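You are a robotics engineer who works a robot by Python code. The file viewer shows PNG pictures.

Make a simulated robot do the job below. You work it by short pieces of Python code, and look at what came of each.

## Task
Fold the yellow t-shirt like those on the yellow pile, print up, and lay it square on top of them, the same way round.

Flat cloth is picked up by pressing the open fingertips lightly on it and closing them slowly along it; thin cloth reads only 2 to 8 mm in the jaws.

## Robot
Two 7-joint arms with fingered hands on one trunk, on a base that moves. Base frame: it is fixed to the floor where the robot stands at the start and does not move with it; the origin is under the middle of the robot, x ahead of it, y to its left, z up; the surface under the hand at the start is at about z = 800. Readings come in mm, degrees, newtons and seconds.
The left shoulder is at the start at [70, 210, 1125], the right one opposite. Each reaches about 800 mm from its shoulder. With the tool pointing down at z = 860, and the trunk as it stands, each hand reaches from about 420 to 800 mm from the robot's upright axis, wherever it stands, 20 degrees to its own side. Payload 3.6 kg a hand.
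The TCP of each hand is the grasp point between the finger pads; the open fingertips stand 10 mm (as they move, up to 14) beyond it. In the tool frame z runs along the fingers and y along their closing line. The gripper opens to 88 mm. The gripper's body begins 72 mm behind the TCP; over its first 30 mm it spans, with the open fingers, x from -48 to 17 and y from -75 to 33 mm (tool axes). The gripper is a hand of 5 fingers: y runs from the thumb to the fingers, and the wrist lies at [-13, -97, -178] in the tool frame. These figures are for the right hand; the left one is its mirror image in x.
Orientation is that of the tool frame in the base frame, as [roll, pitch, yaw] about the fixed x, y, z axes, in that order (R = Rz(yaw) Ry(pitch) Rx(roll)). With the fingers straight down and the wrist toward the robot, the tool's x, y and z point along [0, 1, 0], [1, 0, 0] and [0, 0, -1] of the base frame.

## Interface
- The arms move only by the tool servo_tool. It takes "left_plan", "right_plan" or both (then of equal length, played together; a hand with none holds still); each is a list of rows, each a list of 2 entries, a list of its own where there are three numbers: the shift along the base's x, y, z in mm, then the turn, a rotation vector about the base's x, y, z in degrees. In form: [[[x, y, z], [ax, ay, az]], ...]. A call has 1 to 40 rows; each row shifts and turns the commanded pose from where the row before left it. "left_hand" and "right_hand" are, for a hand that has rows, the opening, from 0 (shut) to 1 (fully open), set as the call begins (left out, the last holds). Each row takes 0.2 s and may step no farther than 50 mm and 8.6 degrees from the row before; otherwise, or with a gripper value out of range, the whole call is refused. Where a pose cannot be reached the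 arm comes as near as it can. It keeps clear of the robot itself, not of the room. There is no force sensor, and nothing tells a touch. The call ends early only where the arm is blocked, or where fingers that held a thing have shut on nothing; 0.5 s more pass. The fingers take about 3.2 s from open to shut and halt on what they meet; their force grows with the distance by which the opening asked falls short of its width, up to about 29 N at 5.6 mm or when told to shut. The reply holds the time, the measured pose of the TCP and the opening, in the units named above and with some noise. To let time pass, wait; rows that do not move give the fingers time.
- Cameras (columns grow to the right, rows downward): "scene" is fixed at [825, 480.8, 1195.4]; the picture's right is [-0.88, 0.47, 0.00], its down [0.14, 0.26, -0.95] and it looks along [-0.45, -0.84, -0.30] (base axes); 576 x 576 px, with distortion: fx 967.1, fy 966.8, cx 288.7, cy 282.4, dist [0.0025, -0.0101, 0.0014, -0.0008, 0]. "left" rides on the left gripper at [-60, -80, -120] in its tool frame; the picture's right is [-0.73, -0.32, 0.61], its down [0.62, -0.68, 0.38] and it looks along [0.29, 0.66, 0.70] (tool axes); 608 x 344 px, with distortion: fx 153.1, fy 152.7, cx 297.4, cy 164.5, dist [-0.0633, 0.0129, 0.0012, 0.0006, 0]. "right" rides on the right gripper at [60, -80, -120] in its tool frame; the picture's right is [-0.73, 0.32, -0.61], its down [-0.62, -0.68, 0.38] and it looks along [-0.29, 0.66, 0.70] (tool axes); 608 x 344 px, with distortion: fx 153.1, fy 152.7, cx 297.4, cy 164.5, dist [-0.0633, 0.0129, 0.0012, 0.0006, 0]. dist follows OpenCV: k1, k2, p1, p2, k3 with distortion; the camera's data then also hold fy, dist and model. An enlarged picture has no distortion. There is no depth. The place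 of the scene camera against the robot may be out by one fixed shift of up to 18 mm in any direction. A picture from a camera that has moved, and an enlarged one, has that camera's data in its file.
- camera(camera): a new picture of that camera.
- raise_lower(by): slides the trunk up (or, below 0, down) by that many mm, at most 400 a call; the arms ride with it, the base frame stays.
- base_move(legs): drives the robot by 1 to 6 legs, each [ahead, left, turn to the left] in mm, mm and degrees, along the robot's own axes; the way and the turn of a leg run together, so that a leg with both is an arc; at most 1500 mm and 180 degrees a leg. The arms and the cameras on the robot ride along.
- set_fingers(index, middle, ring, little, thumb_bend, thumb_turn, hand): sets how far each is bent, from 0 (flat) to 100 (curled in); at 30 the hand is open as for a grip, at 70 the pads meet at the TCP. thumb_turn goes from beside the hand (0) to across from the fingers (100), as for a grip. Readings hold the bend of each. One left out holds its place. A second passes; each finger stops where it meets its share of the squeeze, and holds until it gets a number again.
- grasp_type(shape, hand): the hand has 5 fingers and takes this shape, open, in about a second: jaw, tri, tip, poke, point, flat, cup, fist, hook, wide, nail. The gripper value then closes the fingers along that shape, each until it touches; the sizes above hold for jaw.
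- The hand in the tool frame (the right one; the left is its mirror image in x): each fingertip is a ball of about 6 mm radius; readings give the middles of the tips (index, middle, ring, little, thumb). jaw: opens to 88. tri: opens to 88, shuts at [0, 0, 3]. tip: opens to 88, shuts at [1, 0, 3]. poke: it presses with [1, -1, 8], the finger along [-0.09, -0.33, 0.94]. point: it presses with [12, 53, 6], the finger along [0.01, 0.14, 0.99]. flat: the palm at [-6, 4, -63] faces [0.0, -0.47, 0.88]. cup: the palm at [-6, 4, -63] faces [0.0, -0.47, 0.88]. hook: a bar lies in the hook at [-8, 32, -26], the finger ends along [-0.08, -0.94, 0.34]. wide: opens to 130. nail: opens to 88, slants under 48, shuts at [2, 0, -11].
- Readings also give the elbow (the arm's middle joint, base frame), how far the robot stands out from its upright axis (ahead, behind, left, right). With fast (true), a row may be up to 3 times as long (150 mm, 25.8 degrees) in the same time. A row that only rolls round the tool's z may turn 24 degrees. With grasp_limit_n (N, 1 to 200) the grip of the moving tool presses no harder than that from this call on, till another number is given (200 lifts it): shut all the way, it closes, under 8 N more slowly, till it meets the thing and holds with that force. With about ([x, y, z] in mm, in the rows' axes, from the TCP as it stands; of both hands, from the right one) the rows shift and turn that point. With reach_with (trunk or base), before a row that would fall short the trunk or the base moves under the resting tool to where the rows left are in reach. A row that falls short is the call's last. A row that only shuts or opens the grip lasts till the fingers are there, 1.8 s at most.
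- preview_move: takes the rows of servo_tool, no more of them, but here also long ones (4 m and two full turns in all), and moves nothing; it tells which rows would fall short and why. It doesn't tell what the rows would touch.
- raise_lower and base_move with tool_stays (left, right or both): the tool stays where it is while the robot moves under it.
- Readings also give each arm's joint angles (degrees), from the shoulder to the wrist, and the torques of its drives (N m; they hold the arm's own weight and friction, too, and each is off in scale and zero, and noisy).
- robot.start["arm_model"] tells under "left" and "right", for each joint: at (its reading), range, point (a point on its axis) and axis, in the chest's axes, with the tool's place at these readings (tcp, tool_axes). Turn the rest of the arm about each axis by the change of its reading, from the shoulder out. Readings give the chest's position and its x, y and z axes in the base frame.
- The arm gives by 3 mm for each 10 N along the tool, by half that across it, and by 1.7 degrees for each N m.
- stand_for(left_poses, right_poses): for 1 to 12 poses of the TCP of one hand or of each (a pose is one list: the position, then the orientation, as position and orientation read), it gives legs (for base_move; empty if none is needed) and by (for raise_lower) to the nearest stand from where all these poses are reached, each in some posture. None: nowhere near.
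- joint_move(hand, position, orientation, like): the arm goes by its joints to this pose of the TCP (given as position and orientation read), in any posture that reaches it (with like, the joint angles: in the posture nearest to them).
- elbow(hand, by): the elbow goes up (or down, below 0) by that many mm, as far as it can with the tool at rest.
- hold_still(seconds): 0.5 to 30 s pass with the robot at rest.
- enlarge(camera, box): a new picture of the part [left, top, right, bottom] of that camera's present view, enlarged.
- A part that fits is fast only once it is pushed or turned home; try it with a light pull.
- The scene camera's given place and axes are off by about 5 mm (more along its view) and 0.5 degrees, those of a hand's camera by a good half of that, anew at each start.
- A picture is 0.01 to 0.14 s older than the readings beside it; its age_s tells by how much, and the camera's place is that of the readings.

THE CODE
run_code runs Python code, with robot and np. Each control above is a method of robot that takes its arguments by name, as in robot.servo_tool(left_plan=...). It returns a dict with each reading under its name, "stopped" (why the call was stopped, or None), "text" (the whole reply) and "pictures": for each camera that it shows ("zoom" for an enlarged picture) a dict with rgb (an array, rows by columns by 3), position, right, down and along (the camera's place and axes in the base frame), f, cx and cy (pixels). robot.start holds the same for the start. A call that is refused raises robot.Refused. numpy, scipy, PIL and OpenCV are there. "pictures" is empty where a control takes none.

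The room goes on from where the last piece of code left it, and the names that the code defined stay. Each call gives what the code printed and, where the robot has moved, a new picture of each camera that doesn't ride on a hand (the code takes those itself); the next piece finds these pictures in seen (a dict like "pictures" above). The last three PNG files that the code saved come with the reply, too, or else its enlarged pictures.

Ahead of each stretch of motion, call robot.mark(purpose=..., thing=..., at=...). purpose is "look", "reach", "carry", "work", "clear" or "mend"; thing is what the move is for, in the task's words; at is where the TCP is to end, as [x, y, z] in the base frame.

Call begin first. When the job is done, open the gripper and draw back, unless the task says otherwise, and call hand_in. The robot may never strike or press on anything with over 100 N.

Request:
begin()

```text
The code runs in /workdir/runs/start0.
t: 0.0
left_position: [567.9, 113.8, 1114.1]
left_orientation: [180.0, 0.0, 90.0]
left_opening: 87.6
left_shape: jaw
left_bend: [30.0, 30.0, 30.0, 30.0, 30.0, 97.0]
left_fingertips: [[-5.4, 48.6, 2.0], [7.8, 50.1, 2.6], [23.1, 49.8, -0.2], [36.6, 48.3, -16.5], [0.3, -49.8, 0.5]]
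left_joint angles: [130.8, 32.9, -114.3, 97.0, 90.4, -67.5, 63.4]
left_joint torques: [12.07, -2.84, 5.5, -0.16, -0.23, 0.51, -0.01]
left_elbow: [284.0, 355.0, 1293.0]
right_position: [477.9, -294.5, 1080.3]
right_orientation: [-179.9, 0.0, 90.0]
right_opening: 87.6
right_shape: jaw
right_bend: [30.0, 30.0, 30.0, 30.0, 30.0, 97.0]
right_fingertips: [[4.9, 49.4, 1.6], [-9.0, 50.4, 2.6], [-23.0, 49.5, 0.4], [-36.5, 48.4, -15.5], [0.3, -50.2, 0.7]]
right_joint angles: [-11.8, 122.8, 22.2, 119.9, 94.7, -53.1, 48.3]
right_joint torques: [9.62, 7.41, 3.26, -3.95, -0.29, 0.15, 0.01]
right_elbow: [132.0, -462.0, 1291.0]
trunk travel left (down, up): [-660.0, 280.0]
robot x, y, heading: [-0.4, 0.2, -0.3]
stands out: [630.0, 270.0, 430.0, 540.0]
chest position: [2.8, -0.7, 1124.5]
chest axes: [[1.0, 0.0, -0.0025], [0.0, 1.0, 0.0006], [0.0025, -0.0006, 1.0]]
at 0 s; pictures: scene
```

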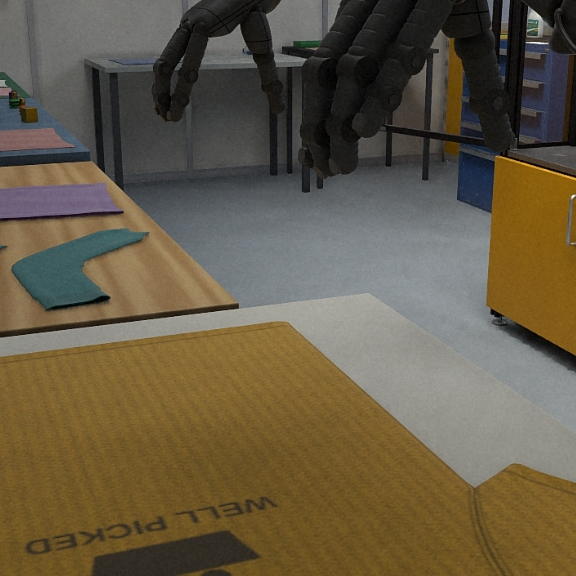

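```python
from PIL import Image
import cv2, json
print({k:v for k,v in robot.start.items() if k not in('pictures','text')})
def snap(cam,name=None,scale=2):
    r=robot.camera(camera=cam)
    p=r['pictures'][cam]
    im=Image.fromarray(p['rgb'])
    im=im.resize((im.width*scale,im.height*scale),Image.LANCZOS)
    im.save(name or cam+'.png')
    return p
pl=snap('left'); pr=snap('right')
for p in (pl,pr): print({k:v for k,v in p.items() if k!='rgb'})
```

```text
{'stopped': None, 't': 0.0, 'left_position': [567.9, 113.8, 1114.1], 'left_orientation': [180.0, 0.0, 90.0], 'left_opening': 87.6, 'left_shape': 'jaw', 'left_bend': [30.0, 30.0, 30.0, 30.0, 30.0, 97.0], 'left_fingertips': [[-5.4, 48.6, 2.0], [7.8, 50.1, 2.6], [23.1, 49.8, -0.2], [36.6, 48.3, -16.5], [0.3, -49.8, 0.5]], 'left_joint angles': [130.8, 32.9, -114.3, 97.0, 90.4, -67.5, 63.4], 'left_joint torques': [12.07, -2.84, 5.5, -0.16, -0.23, 0.51, -0.01], 'left_elbow': [284.0, 355.0, 1293.0], 'right_position': [477.9, -294.5, 1080.3], 'right_orientation': [-179.9, 0.0, 90.0], 'right_opening': 87.6, 'right_shape': 'jaw', 'right_bend': [30.0, 30.0, 30.0, 30.0, 30.0, 97.0], 'right_fingertips': [[4.9, 49.4, 1.6], [-9.0, 50.4, 2.6], [-23.0, 49.5, 0.4], [-36.5, 48.4, -15.5], [0.3, -50.2, 0.7]], 'right_joint angles': [-11.8, 122.8, 22.2, 119.9, 94.7, -53.1, 48.3], 'right_joint torques': [9.62, 7.41, 3.26, -3.95, -0.29, 0.15, 0.01], 'right_elbow': [132.0, -462.0, 1291.0], 'trunk travel left (down, up)': [-660.0, 280.0], 'robot x, y, heading': [-0.4, 0.2, -0.3], 'stands out': [630.0, 270.0, 430.0, 540.0], 'chest position': [2.8, -0.7, 1124.5], 'chest axes': [[1.0, 0.0, -0.0025], [0.0, 1.0, 0.0006], [0.0025, -0.0006, 1.0]], 'arm_model': {'left': {'at': [130.77, 32.9, -114.26, 96.99, 90.45, -67.53, 63.37], 'range': [[-66.0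, 170.0], [-23.0, 147.0], [-147.0, 147.0], [2.0, 144.0], [-164.0, 164.0], [-81.0, 81.0], [-172.0, 172.0]], 'point': [[67.2, 143.1, 0.2], [67.2, 211.0, 0.2], [125.6, 261.0, 50.8], [280.6, 355.5, 169.2], [353.5, 291.5, 180.2], [464.7, 127.9, 169.8], [497.9, 127.9, 126.0]], 'axis': [[0.0, -1.0, 0.0006], [-0.6549, 0.0005, 0.7557], [-0.6345, -0.5435, -0.5495], [0.4285, 0.3444, -0.8353], [-0.5613, 0.8259, 0.0526], [-0.7114, -0.449, -0.5407], [-0.6053, 0.0006, 0.796]], 'slides': [False, False, False, False, False, False, False], 'tcp': [562.3, 115.2, -7.6], 'tool_axes': [[-0.0003, 1.0, -0.001], [1.0, 0.0003, 0.0044], [0.0044, -0.001, -1.0]]}, 'right': {'at': [-11.83, 122.83, 22.23, 119.94, 94.69, -53.07, 48.29], 'range': [[-66.0, 170.0], [-23.0, 147.0], [-147.0, 147.0], [2.0, 144.0], [-164.0, 164.0], [-81.0, 81.0], [-172.0, 172.0]], 'point': [[67.2, -141.6, 0.4], [67.2, -209.6, 0.4], [77.3, -286.9, 49.4], [129.2, -461.2, 167.1], [219.3, -423.8, 167.6], [375.1, -305.6, 136.2], [408.3, -305.6, 92.4]], 'axis': [[0.0, -1.0, 0.0006], [-0.9793, 0.0001, 0.2026], [0.1098, -0.8399, 0.5315], [-0.2129, 0.5024, 0.838], [0.7865, 0.597, -0.1582], [0.5953, -0.6644, 0.452], [0.6043, -0.0007, -0.7968]], 'slides': [False, False, False, False, False, False, False], 'tcp': [472.5, -293.2, -41.3], 'tool_axes': [[-0.0007, 1.0, -0.0013], [1.0, 0.0007, 0.0031], [0.0031, -0.0013, -1.0]]}}}
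{'position': array([ 487.2,   54.4, 1234.2]), 'right': array([-0.3214, -0.7258, -0.6082]), 'down': array([-0.6833,  0.6225, -0.3817]), 'along': array([ 0.6556,  0.2929, -0.696 ]), 'f': 153.1, 'cx': 297.4, 'cy': 164.5, 'fy': 152.7, 'dist': array([-0.0633,  0.0129,  0.0012,  0.0006,  0.    ]), 'model': 'radial', 'age_s': 0.137}
{'position': array([ 398.6, -234.6, 1199.7]), 'right': array([ 0.3262, -0.7258,  0.6056]), 'down': array([-0.6803, -0.6251, -0.3827]), 'along': array([ 0.6563, -0.2872, -0.6977]), 'f': 153.1, 'cx': 297.4, 'cy': 164.5, 'fy': 152.7, 'dist': array([-0.0633,  0.0129,  0.0012,  0.0006,  0.    ]), 'model': 'radial', 'age_s': 0.129}
at 0 s; pictures: left.png, right.png
```

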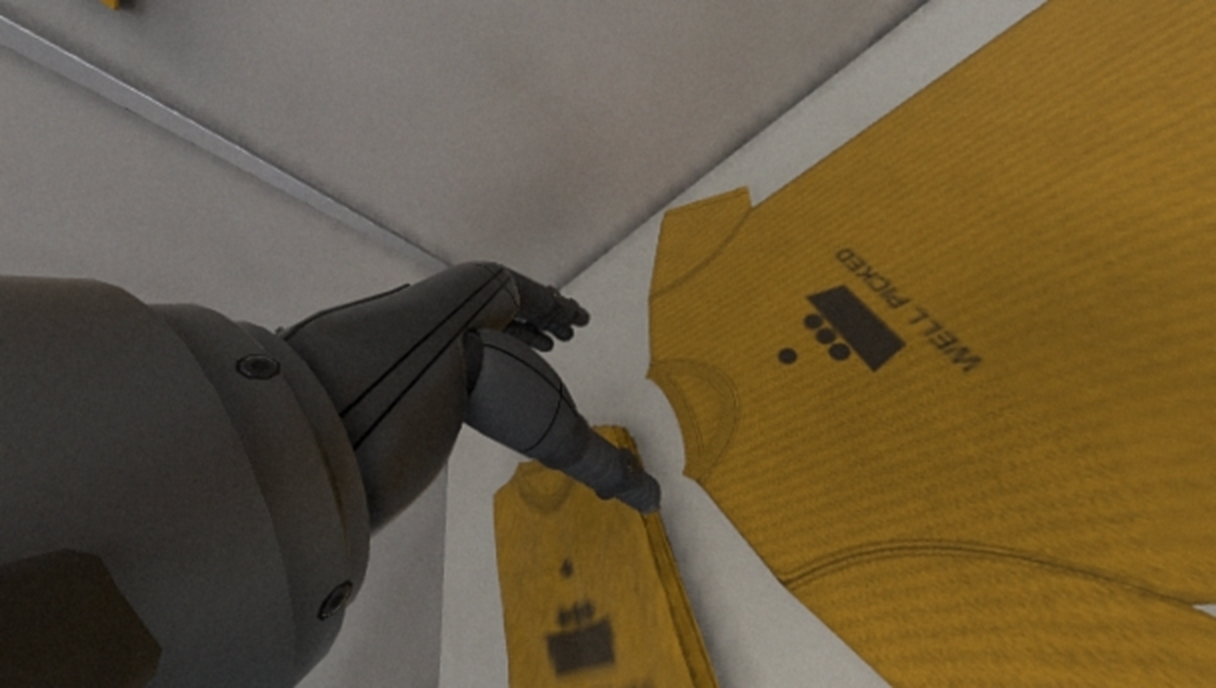

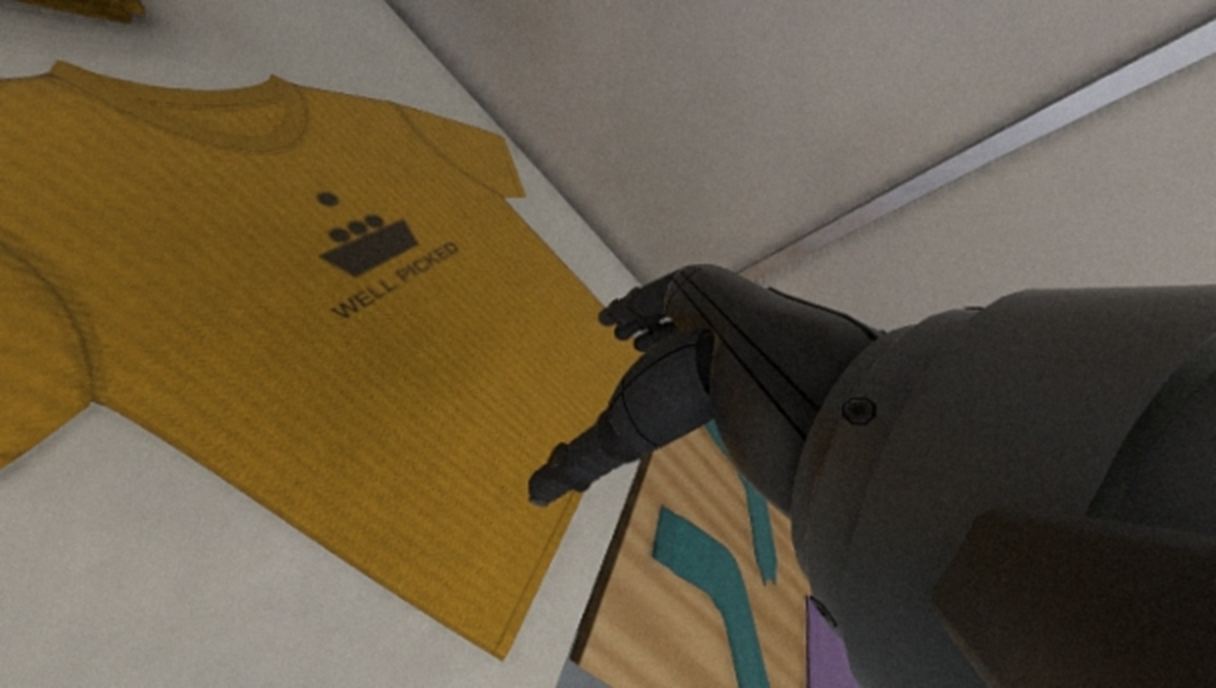

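```python
def proj(p,P):
    P=np.asarray(P,float); d=P-np.asarray(p['position'])
    x=d@np.asarray(p['right']); y=d@np.asarray(p['down']); z=d@np.asarray(p['along'])
    zz=np.where(z>1e-6,z,1e-6)
    a=x/zz;b=y/zz
    k=p.get('dist'); 
    r2=a*a+b*b
    if k is not None:
        k1,k2,p1,p2,k3=k
        f=1+k1*r2+k2*r2**2+k3*r2**3
        a,b=a*f+2*p1*a*b+p2*(r2+2*a*a), b*f+p1*(r2+2*b*b)+2*p2*a*b
    u=p['f']*a+p['cx']; v=p.get('fy',p['f'])*b+p['cy']
    bad=(z<=1e-6)|(r2>9)
    return np.where(bad,-1e4,u),np.where(bad,-1e4,v)
def ray(p,u,v):
    K=np.array([[p['f'],0,p['cx']],[0,p.get('fy',p['f']),p['cy']],[0,0,1]])
    k=p.get('dist'); k=np.zeros(5) if k is None else np.asarray(k,float)
    a,b=cv2.undistortPointsIter(np.array([[[u,v]]],float),K,k,None,None,(3,100,1e-9))[0,0]
    d=a*np.asarray(p['right'])+b*np.asarray(p['down'])+np.asarray(p['along'])
    return d/np.linalg.norm(d)
def onz(p,u,v,z=800):
    d=ray(p,u,v); o=np.asarray(p['position']); return o+d*(z-o[2])/d[2]
def ortho(p,z=800,xr=(200,1200),yr=(-700,800),s=1.0,grid=True,name=None):
    xs=np.arange(xr[1],xr[0],-1/s); ys=np.arange(yr[1],yr[0],-1/s)
    X,Y=np.meshgrid(xs,ys,indexing='ij')
    u,v=proj(p,np.stack([X,Y,np.full_like(X,z)],-1))
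    im=cv2.remap(np.ascontiguousarray(p['rgb']),u.astype('f4'),v.astype('f4'),cv2.INTER_CUBIC)
    im=np.clip(im.astype(float)*1.35,0,255).astype('u1')
    if grid:
        ov=im.copy()
        for x in range(int(np.ceil(xr[0]/100))*100,int(xr[1])+1,100):
            r=int(round((xr[1]-x)*s)); cv2.line(ov,(0,r),(im.shape[1],r),(0,255,255),1); cv2.putText(im,str(x),(2,r-2),0,0.45,(255,0,0),1);cv2.putText(ov,str(x),(2,r-2),0,0.45,(255,0,0),1)
        for y in range(int(np.ceil(yr[0]/100))*100,int(yr[1])+1,100):
            c=int(round((yr[1]-y)*s)); cv2.line(ov,(c,0),(c,im.shape[0]),(0,255,255),1); cv2.putText(im,str(y),(c+2,12),0,0.45,(255,0,0),1);cv2.putText(ov,str(y),(c+2,12),0,0.45,(255,0,0),1)
        im=cv2.addWeighted(im,0.7,ov,0.3,0)
    if name: Image.fromarray(im).save(name)
    return im
ps=robot.camera(camera='scene')['pictures']['scene']
print({k:v for k,v in ps.items() if k!='rgb'})
ortho(pl,name='ol.png',s=0.9);ortho(pr,name='or.png',s=0.9);ortho(ps,name='os.png',s=0.9);
```

```text
{'position': array([ 825. ,  480.8, 1195.4]), 'right': array([-0.8825,  0.4704,  0.    ]), 'down': array([ 0.1403,  0.2633, -0.9545]), 'along': array([-0.449 , -0.8423, -0.2984]), 'f': 967.1, 'cx': 288.7, 'cy': 282.4, 'fy': 966.8, 'dist': array([ 0.0025, -0.0101,  0.0014, -0.0008,  0.    ]), 'model': 'radial', 'age_s': 0.124}
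at 0 s; pictures: ol.png, or.png, os.png
```

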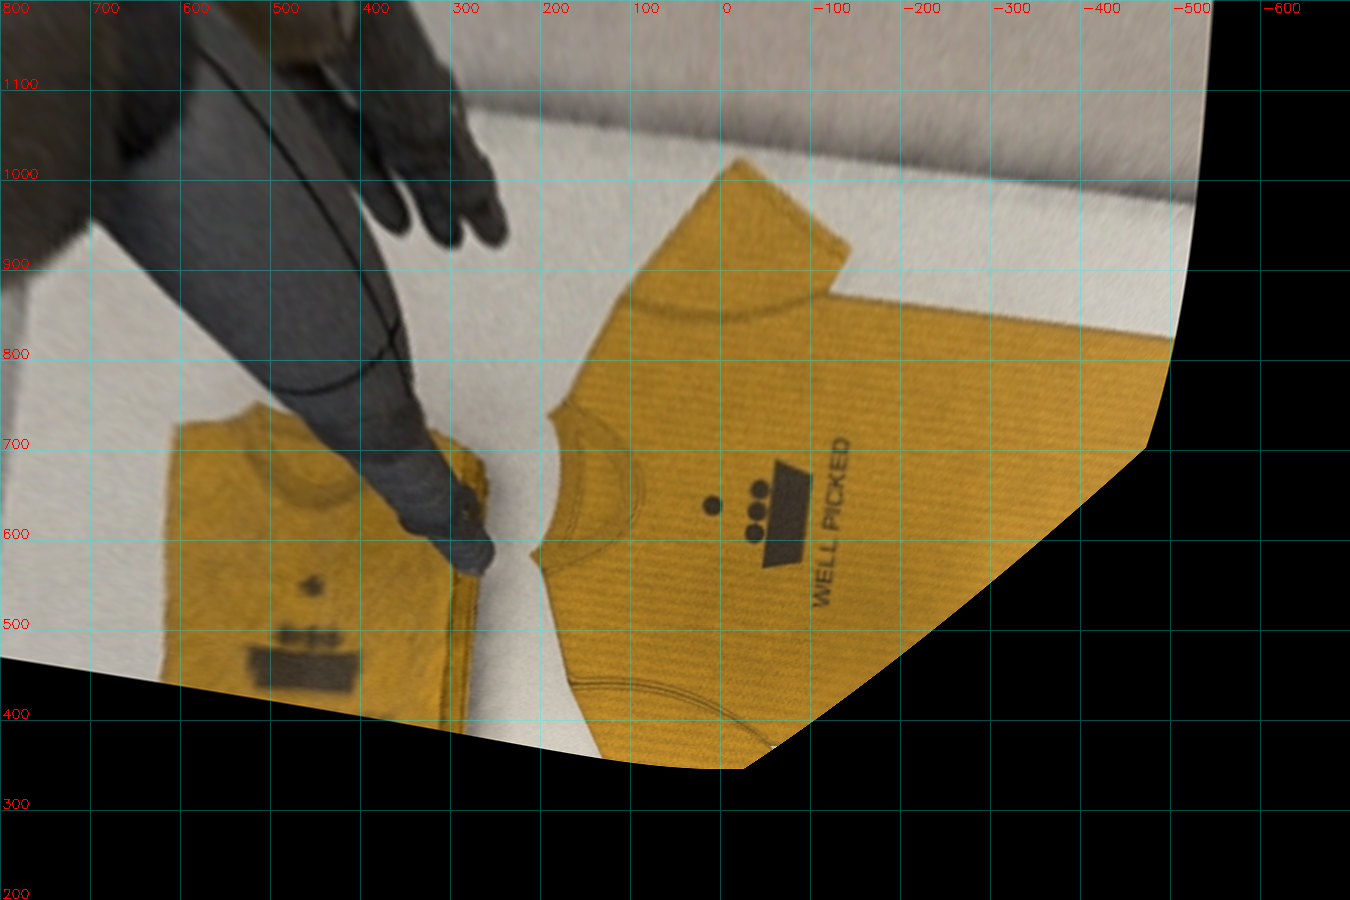

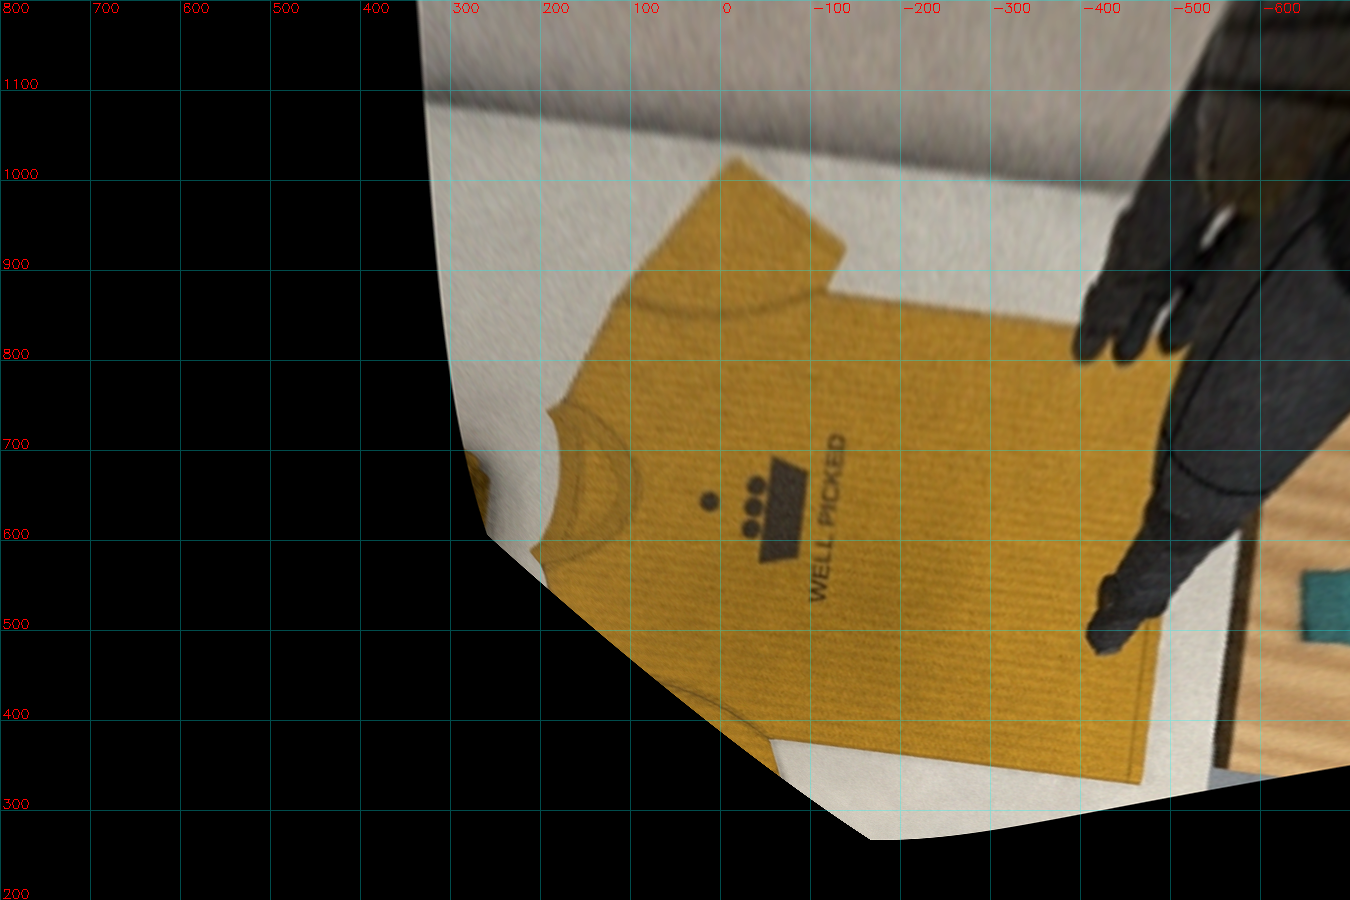

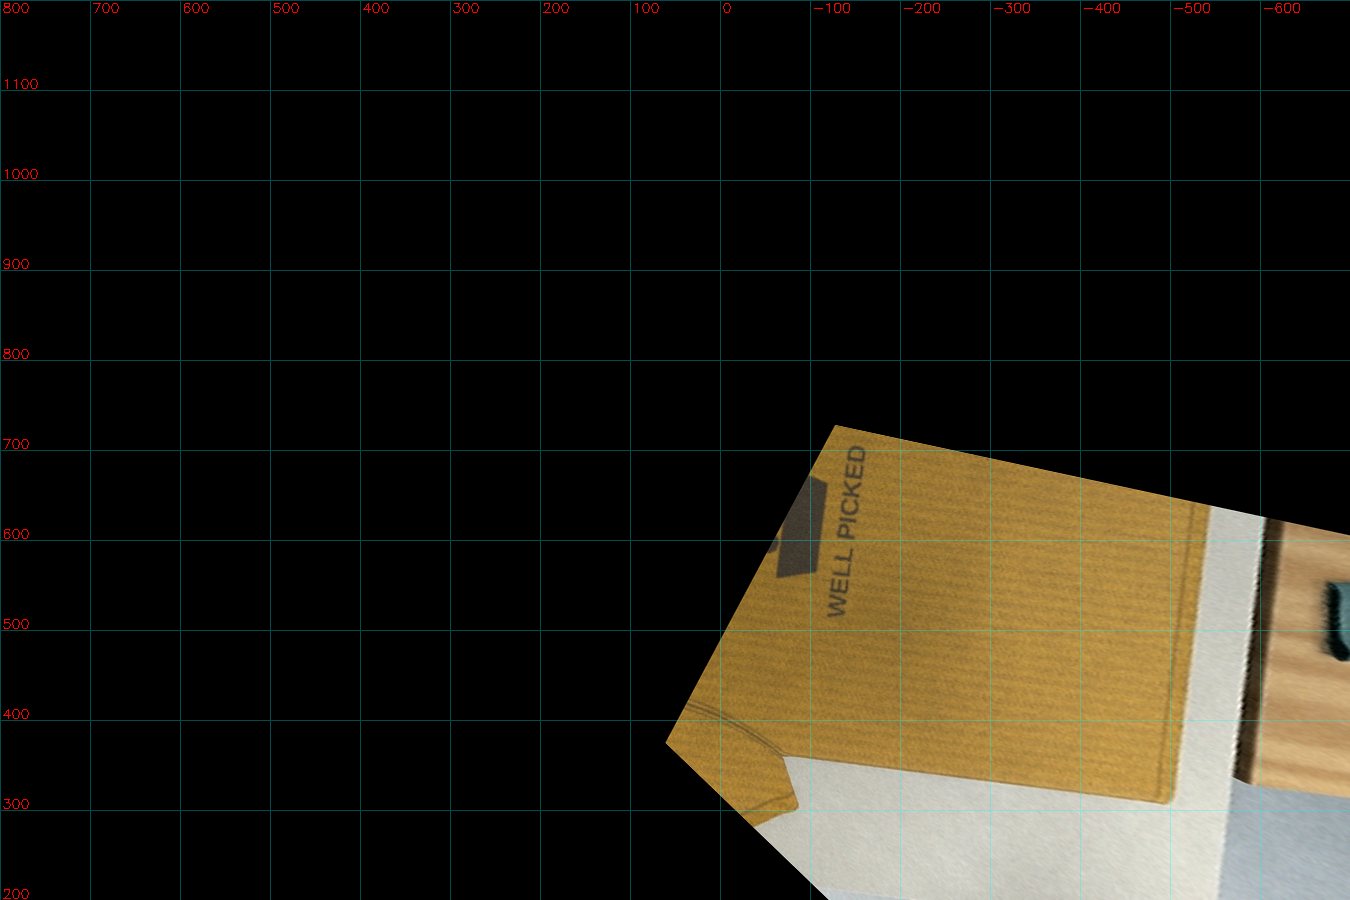

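```python
def zoom(cam,box,name):
    r=robot.enlarge(camera=cam,box=box)
    p=r['pictures']['zoom']; Image.fromarray(np.clip(p['rgb'].astype(float)*1.4,0,255).astype('u1')).save(name); return p
z1=zoom('left',[230,195,380,344],'z1.png')
z2=zoom('right',[0,0,100,60],'z2.png')
z3=zoom('left',[300,260,384,344],'z3.png')
print(z1['rgb'].shape,{k:v for k,v in z1.items() if k!='rgb'})
```

```text
(346, 608, 3) {'position': array([ 487.2,   54.4, 1234.2]), 'right': array([-0.3214, -0.7258, -0.6082]), 'down': array([-0.6833,  0.6225, -0.3817]), 'along': array([ 0.6556,  0.2929, -0.696 ]), 'f': 325.6, 'cx': 286.9, 'cy': -65.4, 'age_s': 0.137}
at 0 s; pictures: z1.png, z2.png, z3.png
```

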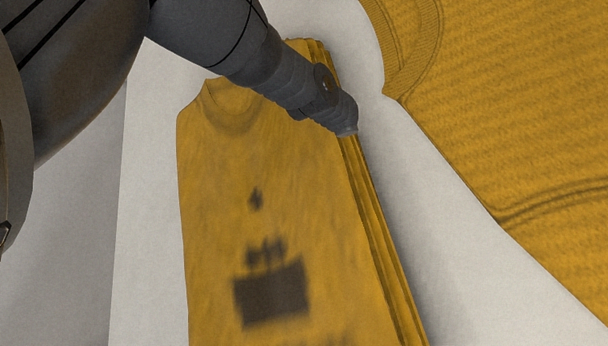

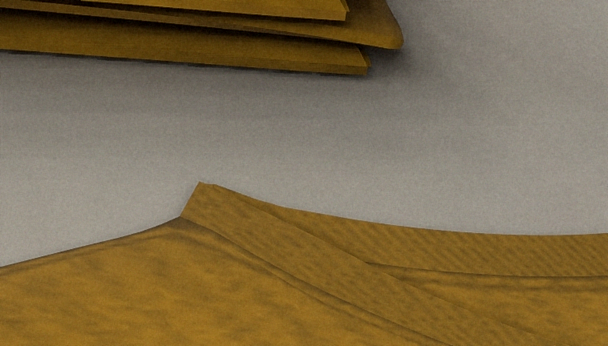

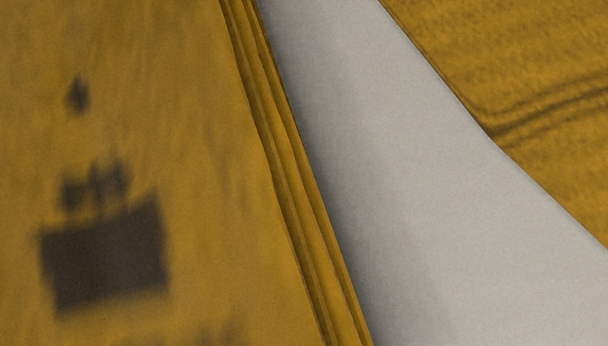

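```python
z1=zoom('scene',[220,290,340,380],'z1.png')
z2=zoom('scene',[450,440,576,540],'z2.png')
z3=zoom('left',[310,165,390,250],'z3.png')
for uv in [(370,293),(576,443),(240,308),(0,337),(290,322),(473,487),(515,463)]:
    print(uv,onz(ps,*uv).round())
```

```text
(370, 293) [ 157. -543.  800.]
(576, 443) [230. -90. 800.]
(240, 308) [ 335. -569.  800.]
(0, 337) [ 625. -606.  800.]
(290, 322) [ 304. -493.  800.]
(473, 487) [361. -70. 800.]
(515, 463) [303. -86. 800.]
at 0 s; pictures: z1.png, z2.png, z3.png
```

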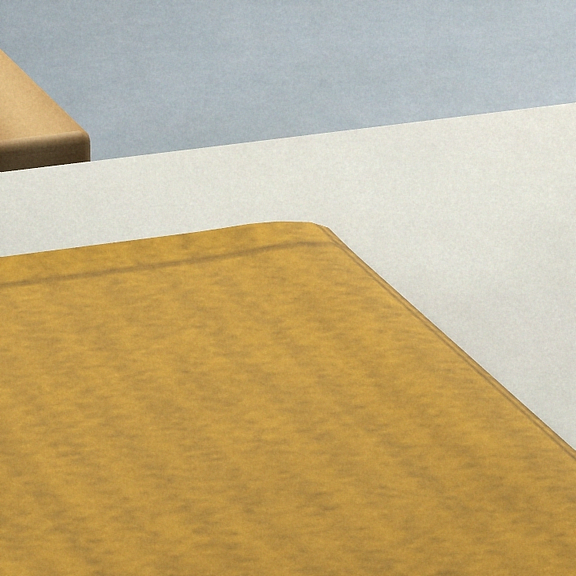

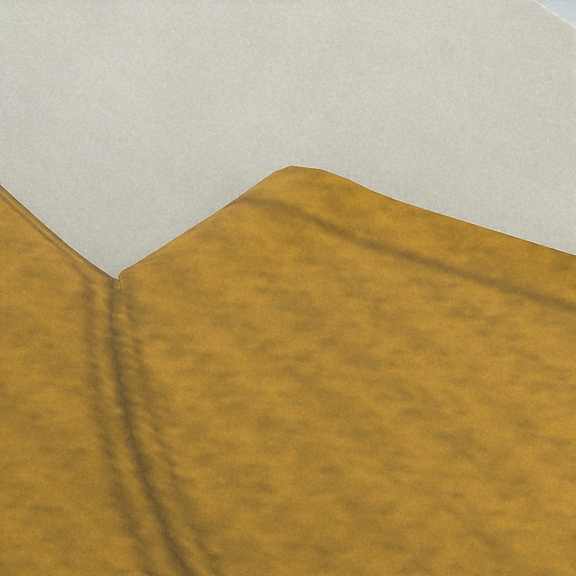

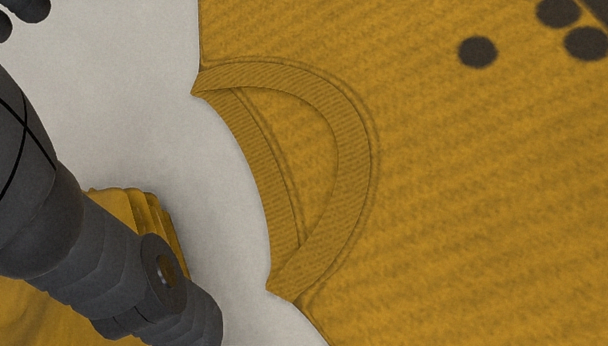

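```python
from scipy.spatial.transform import Rotation as Rot, Slerp
S=dict(robot.start)
def upd(r):
    global S
    S={k:v for k,v in r.items() if k!='pictures'}
    return r
def pose(h): return np.array(S[h+'_position'],float), Rot.from_euler('xyz',S[h+'_orientation'],degrees=True)
R0=Rot.from_euler('xyz',[180,0,90],degrees=True)
def ori(yaw=0,tilt=0,roll=0):
    # yaw about base z; tilt>0: fingers point ahead (wrist leans back); roll about the hand's ahead axis
    return Rot.from_euler('z',yaw,degrees=True)*Rot.from_euler('y',-tilt,degrees=True)*Rot.from_euler('x',roll,degrees=True)*R0
def line(a,b,n,ease=False):
    t=np.arange(1,n+1)/n
    if ease: t=0.5*t+0.5*(0.5-0.5*np.cos(np.pi*t))
    sl=Slerp([0,1],Rot.concatenate([a[1],b[1]]))
    return [(np.asarray(a[0],float)*(1-x)+np.asarray(b[0],float)*x,sl(min(x,1))) for x in t]
def rows(a,ps):
    out=[]
    for p in ps:
        out.append([[float(x) for x in np.asarray(p[0])-a[0]],[float(x) for x in (p[1]*a[1].inv()).as_rotvec(degrees=True)]]); a=(np.asarray(p[0],float),p[1])
    return out
def show(r=None):
    r=r or S
    print('t',r.get('t'),'stopped',r.get('stopped'),'base',r.get('robot x, y, heading'),'chest',r.get('chest position'))
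    for h in('left','right'):
        print(h,r[h+'_position'],r[h+'_orientation'],'open',r[h+'_opening'],'elbow',r[h+'_elbow'],'q',r[h+'_joint angles'])
def pv(L=None,R=None):
    kw={}
    if L: kw['left_plan']=rows(pose('left'),L)
    if R: kw['right_plan']=rows(pose('right'),R)
    r=robot.preview_move(**kw); print(r['text']); return r
r=pv(L=[(np.array([430,230,1114.]),ori(40))])
print(r.keys())
```

```text
every row is in reach
left fingertips at the last pose, as now bent (base frame): [[469.0, 258.0, 1113.0], [461.0, 270.0, 1112.0], [452.0, 280.0, 1115.0], [442.0, 289.0, 1131.0], [390.0, 199.0, 1114.0]]
dict_keys(['stopped', 'text', 'every row is in reach', 'left fingertips at the last pose, as now bent (base frame)', 'pictures'])
at 0 s; pictures: scene
```

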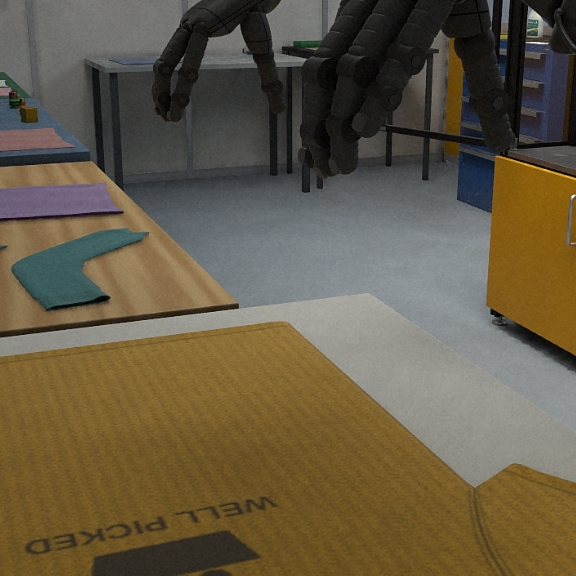

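```python
robot.mark(purpose='look',thing='yellow pile',at=[430,230,1100])
a=pose('left')
r=upd(robot.servo_tool(left_plan=rows(a,line(a,(np.array([430,230,1100.]),ori(40)),7,True))))
show()
pl2=snap('left')
ortho(pl2,z=830,xr=(200,900),yr=(0,850),s=1.4,name='ol.png');
```

```text
t 2.6 stopped None base [-0.4, 0.2, -0.3] chest [2.2, -0.5, 1124.6]
left [428.9, 231.0, 1100.5] [-179.9, -0.1, 129.8] open 87.6 elbow [170.0, 406.0, 1341.0] q [160.5, 43.1, -138.2, 127.7, 95.7, -81.0, 104.9]
right [478.0, -294.4, 1080.5] [-179.8, 0.0, 90.0] open 87.6 elbow [133.0, -462.0, 1291.0] q [-12.0, 122.9, 22.3, 119.7, 94.8, -53.0, 48.1]
at 3 s; pictures: scene, left.png, ol.png
```

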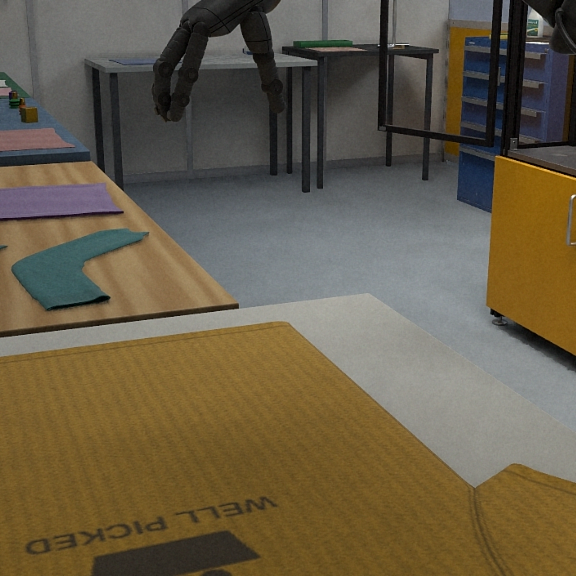

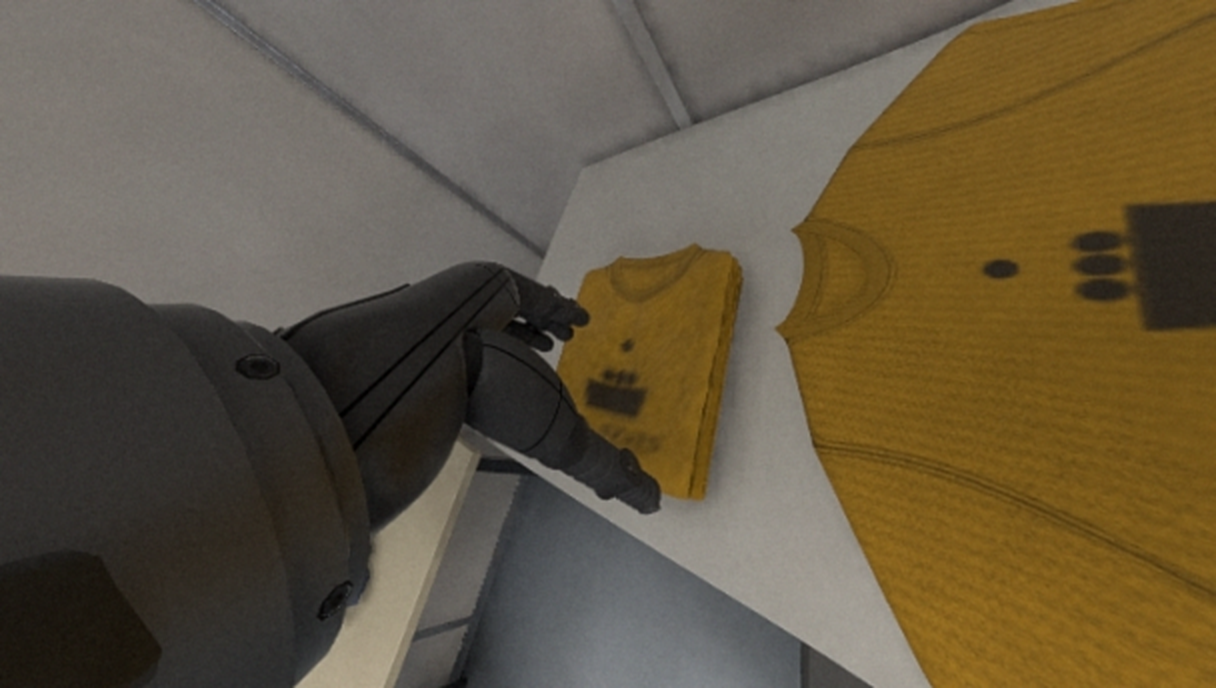

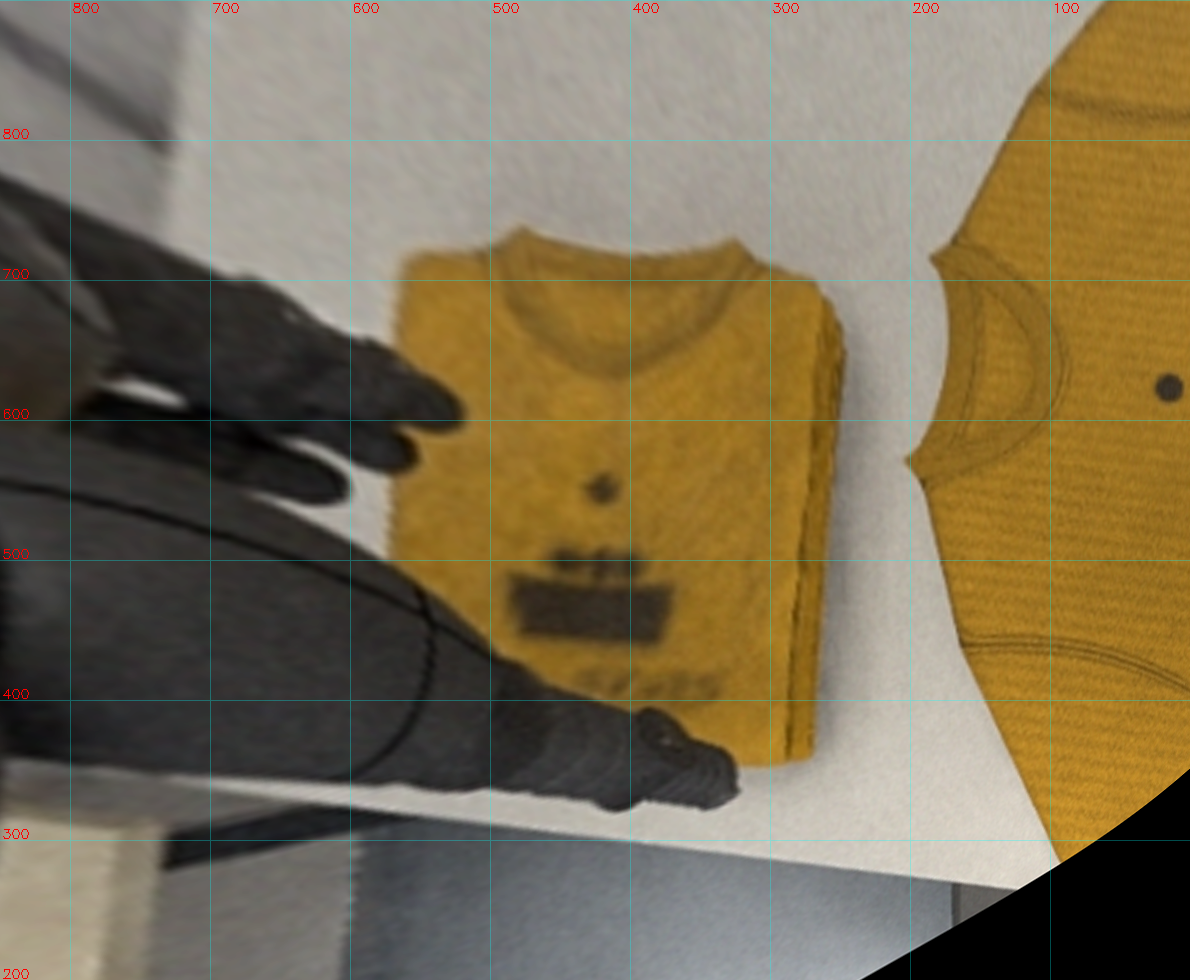

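```python
zp=zoom('left',[270,112,390,262],'z1.png')
zp2=zoom('left',[325,112,385,172],'z2.png')
zp3=zoom('left',[315,200,375,260],'z3.png')
```

```text
at 3 s; pictures: z1.png, z2.png, z3.png
```

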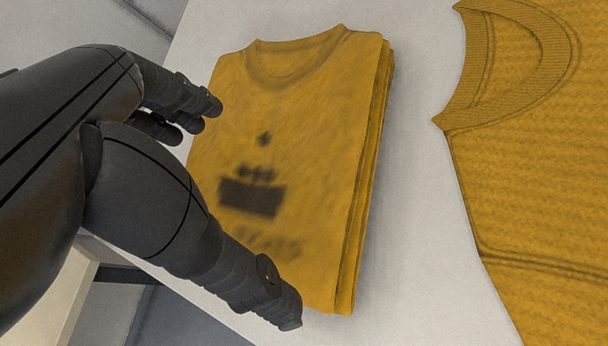

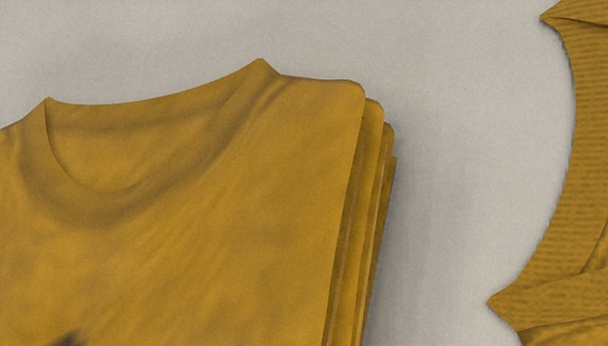

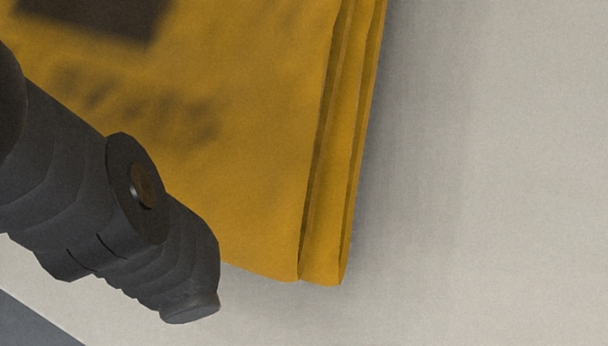

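```python
def tri(obs):
    A=np.zeros((3,3));b=np.zeros(3)
    for p,u,v in obs:
        d=ray(p,u,v);M=np.eye(3)-np.outer(d,d);A+=M;b+=M@np.asarray(p['position'])
    X=np.linalg.solve(A,b)
    return X.round(1),[round(float(np.linalg.norm(np.cross(X-np.asarray(p['position']),ray(p,u,v)))),1) for p,u,v in obs]
def blob(p,u,v,w=6):
    g=p['rgb'][:,:,0].astype(float); u0,v0=int(round(u)),int(round(v))
    q=g[v0-w:v0+w+1,u0-w:u0+w+1]; m=np.clip(np.percentile(q,70)-q-6,0,None)
    yy,xx=np.mgrid[-w:w+1,-w:w+1]
    return u0+(m*xx).sum()/m.sum(), v0+(m*yy).sum()/m.sum()
d1=blob(pl,393.5,177.5,8);d2=blob(pr,163.5,99.5,8);d3=blob(pl2,500,134,12)
print('shirt dot',tri([(pl,*d1),(pr,*d2),(pl2,*d3)]),tri([(pl,*d1),(pr,*d2)]),tri([(pl,*d1),(pl2,*d3)]))
e1=blob(pl,283.5,284,7);e3=blob(pl2,313.5,172.5,6)
print('pile dot',tri([(pl,*e1),(pl2,*e3)]))
b1=blob(pl,290,322,20);
for z in (825,835,845): print(z,onz(pl,*e1,z).round(1),onz(pl2,*e3,z).round(1))
for p,d in((pl,d1),(pr,d2),(pl2,d3)): print(onz(p,*d,803).round(1))
ortho(zp,z=838,xr=(300,780),yr=(220,620),s=2.2,name='ol.png');
```

```text
shirt dot (array([637. ,   8.3, 806.3]), [1.3, 1.7, 1.0]) (array([637.8,   8.8, 805.5]), [1.4, 1.4]) (array([634.4,   9.4, 810.2]), [0.6, 0.6])
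pile dot (array([540.7, 400. , 857.1]), [0.4, 0.4])
825 [545.5 430.  825. ] [552.4 423.  825. ]
835 [544.1 420.8 835. ] [548.6 415.7 835. ]
845 [542.6 411.6 845. ] [544.9 408.4 845. ]
[637.3   9.  803. ]
[641.   10.2 803. ]
[637.9   6.8 803. ]
at 3 s; pictures: ol.png
```

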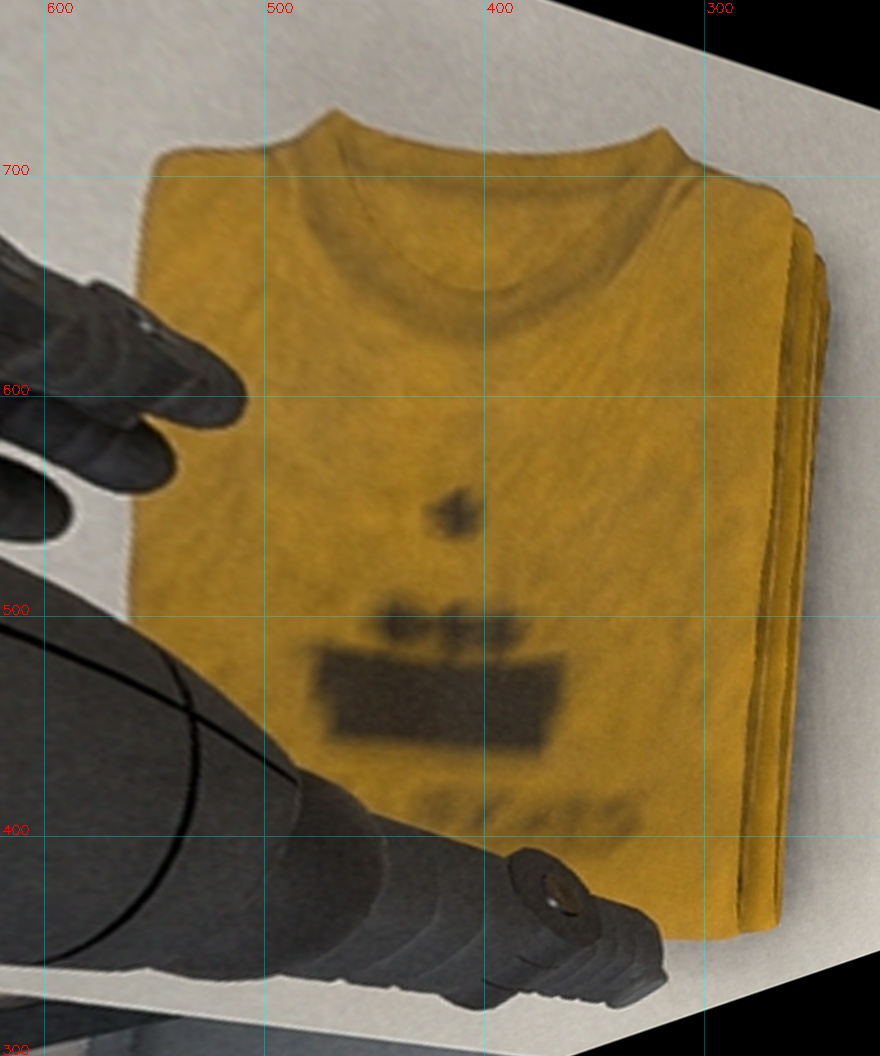

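```python
zr=zoom('right',[40,0,90,20],'z1.png')
print({k:v for k,v in zr.items() if k!='rgb'})
zp4=zoom('left',[352,118,380,146],'z2.png')
for n in('z1.png','z2.png'):
    im=Image.open(n); im.resize((im.width*2,im.height*2),Image.LANCZOS).save(n)
```

```text
{'position': array([ 398.8, -234.6, 1200. ]), 'right': array([ 0.3269, -0.7261,  0.605 ]), 'down': array([-0.6807, -0.625 , -0.3822]), 'along': array([ 0.6556, -0.2868, -0.6985]), 'f': 1967.0, 'cx': 3473.8, 'cy': 2295.7, 'age_s': 0.124}
at 3 s; pictures: z1.png, z2.png
```

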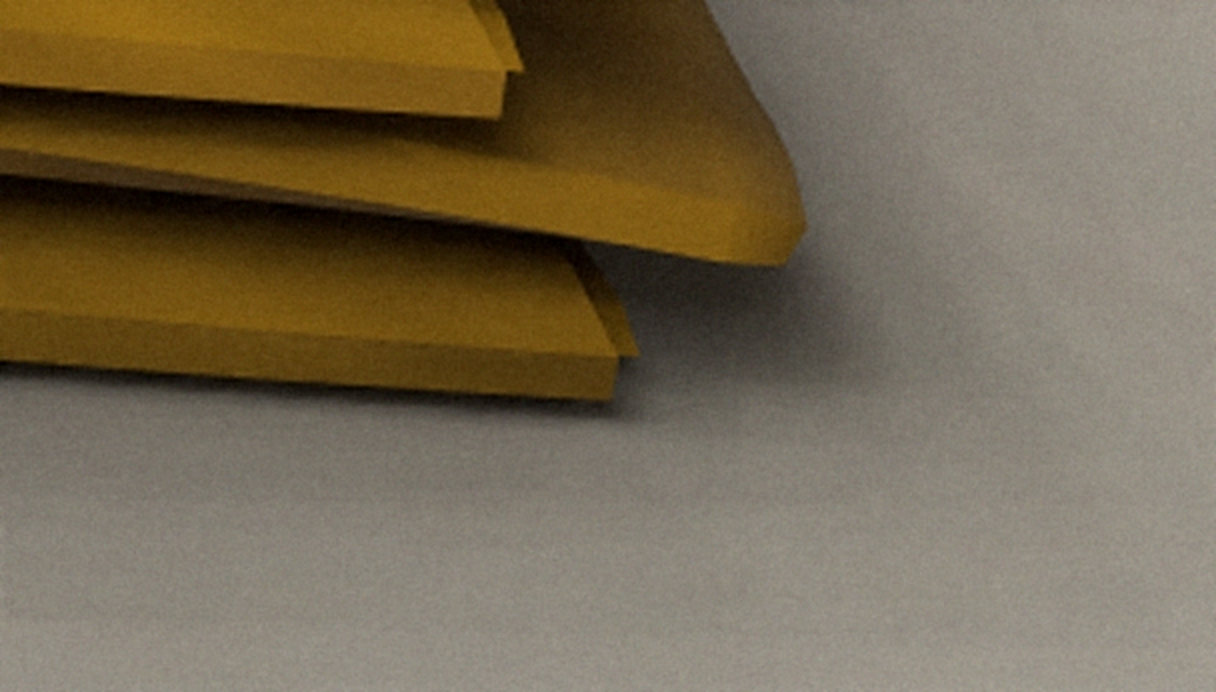

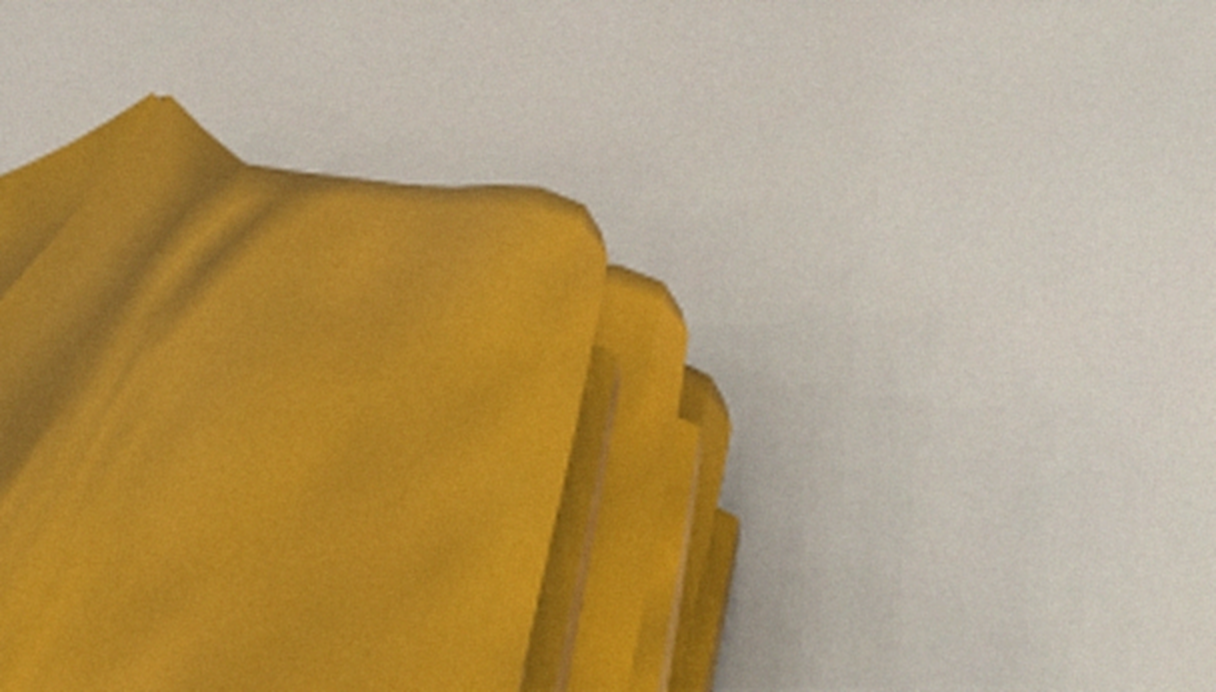

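```python
print('hem1',tri([(zr,319,178),(zp4,370,258.5)]))
print('hem2',tri([(zr,261.5,35),(zp4,350,214)]))
print('sh1',tri([(zr,400,115),(zp4,362,202)]))
for z in (848,856):
    print(z,[onz(zp,u,v,z).round().tolist() for u,v in [(257,39),(341,23),(219,57),(381,36),(334,312),(264,139),(188,162)]])
zs=zoom('left',[385,60,608,344],'z1.png')
ortho(zp,z=852,xr=(300,780),yr=(220,620),s=2.2,name='ol.png');
# flat shirt
c1=tri([(pl,323,188),(pr,135.5,37),(pl2,395.5,115)]);c2=tri([(pl,341.5,237),(pr,28,30),(pl2,388,164)]);print(c1,c2)
for n,p,uv in [('far arm',pl,(376,104)),('far arm',pr,(252,98.5)),('near arm',pl,(596,302)),('near arm',pr,(46,201)),('near hem',pr,(251,329.5)),('far slv',pl,(333,106)),('far slv',pr,(251,67.5)),('near sh',pl,(391,292)),('near sh',pl2,(408,223)),('far sh',pl,(325,149)),('far sh',pl2,(425,75))]:
    print(n,onz(p,*uv,803).round(1))
```

```text
hem1 (array([667.8, 252.2, 804.1]), [2.6, 2.6])
hem2 (array([668.5, 251.8, 823.7]), [2.5, 2.5])
sh1 (array([680.1, 252.7, 812.4]), [3.5, 3.5])
848 [[720.0, 458.0, 848.0], [713.0, 313.0, 848.0], [700.0, 537.0, 848.0], [679.0, 258.0, 848.0], [358.0, 280.0, 848.0], [542.0, 405.0, 848.0], [503.0, 546.0, 848.0]]
856 [[713.0, 451.0, 856.0], [707.0, 310.0, 856.0], [694.0, 529.0, 856.0], [673.0, 256.0, 856.0], [359.0, 277.0, 856.0], [539.0, 399.0, 856.0], [501.0, 537.0, 856.0]]
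(array([738.3, 189.2, 802. ]), [0.7, 1.9, 1.2]) (array([582.8, 207.7, 803.4]), [2.1, 2.2, 1.2])
far arm [ 870.2 -117.4  803. ]
far arm [ 876.3 -118.9  803. ]
near arm [372.8 -55.8 803. ]
near arm [378.6 -56.1 803. ]
near hem [ 329.7 -463.8  803. ]
far slv [1014.7  -20.4  803. ]
far slv [1022.8  -15.8  803. ]
near sh [440.5 167.2 803. ]
near sh [440.8 163.1 803. ]
far sh [862.2 109.7 803. ]
far sh [859.2 111.7 803. ]
at 3 s; pictures: z1.png, ol.png
```

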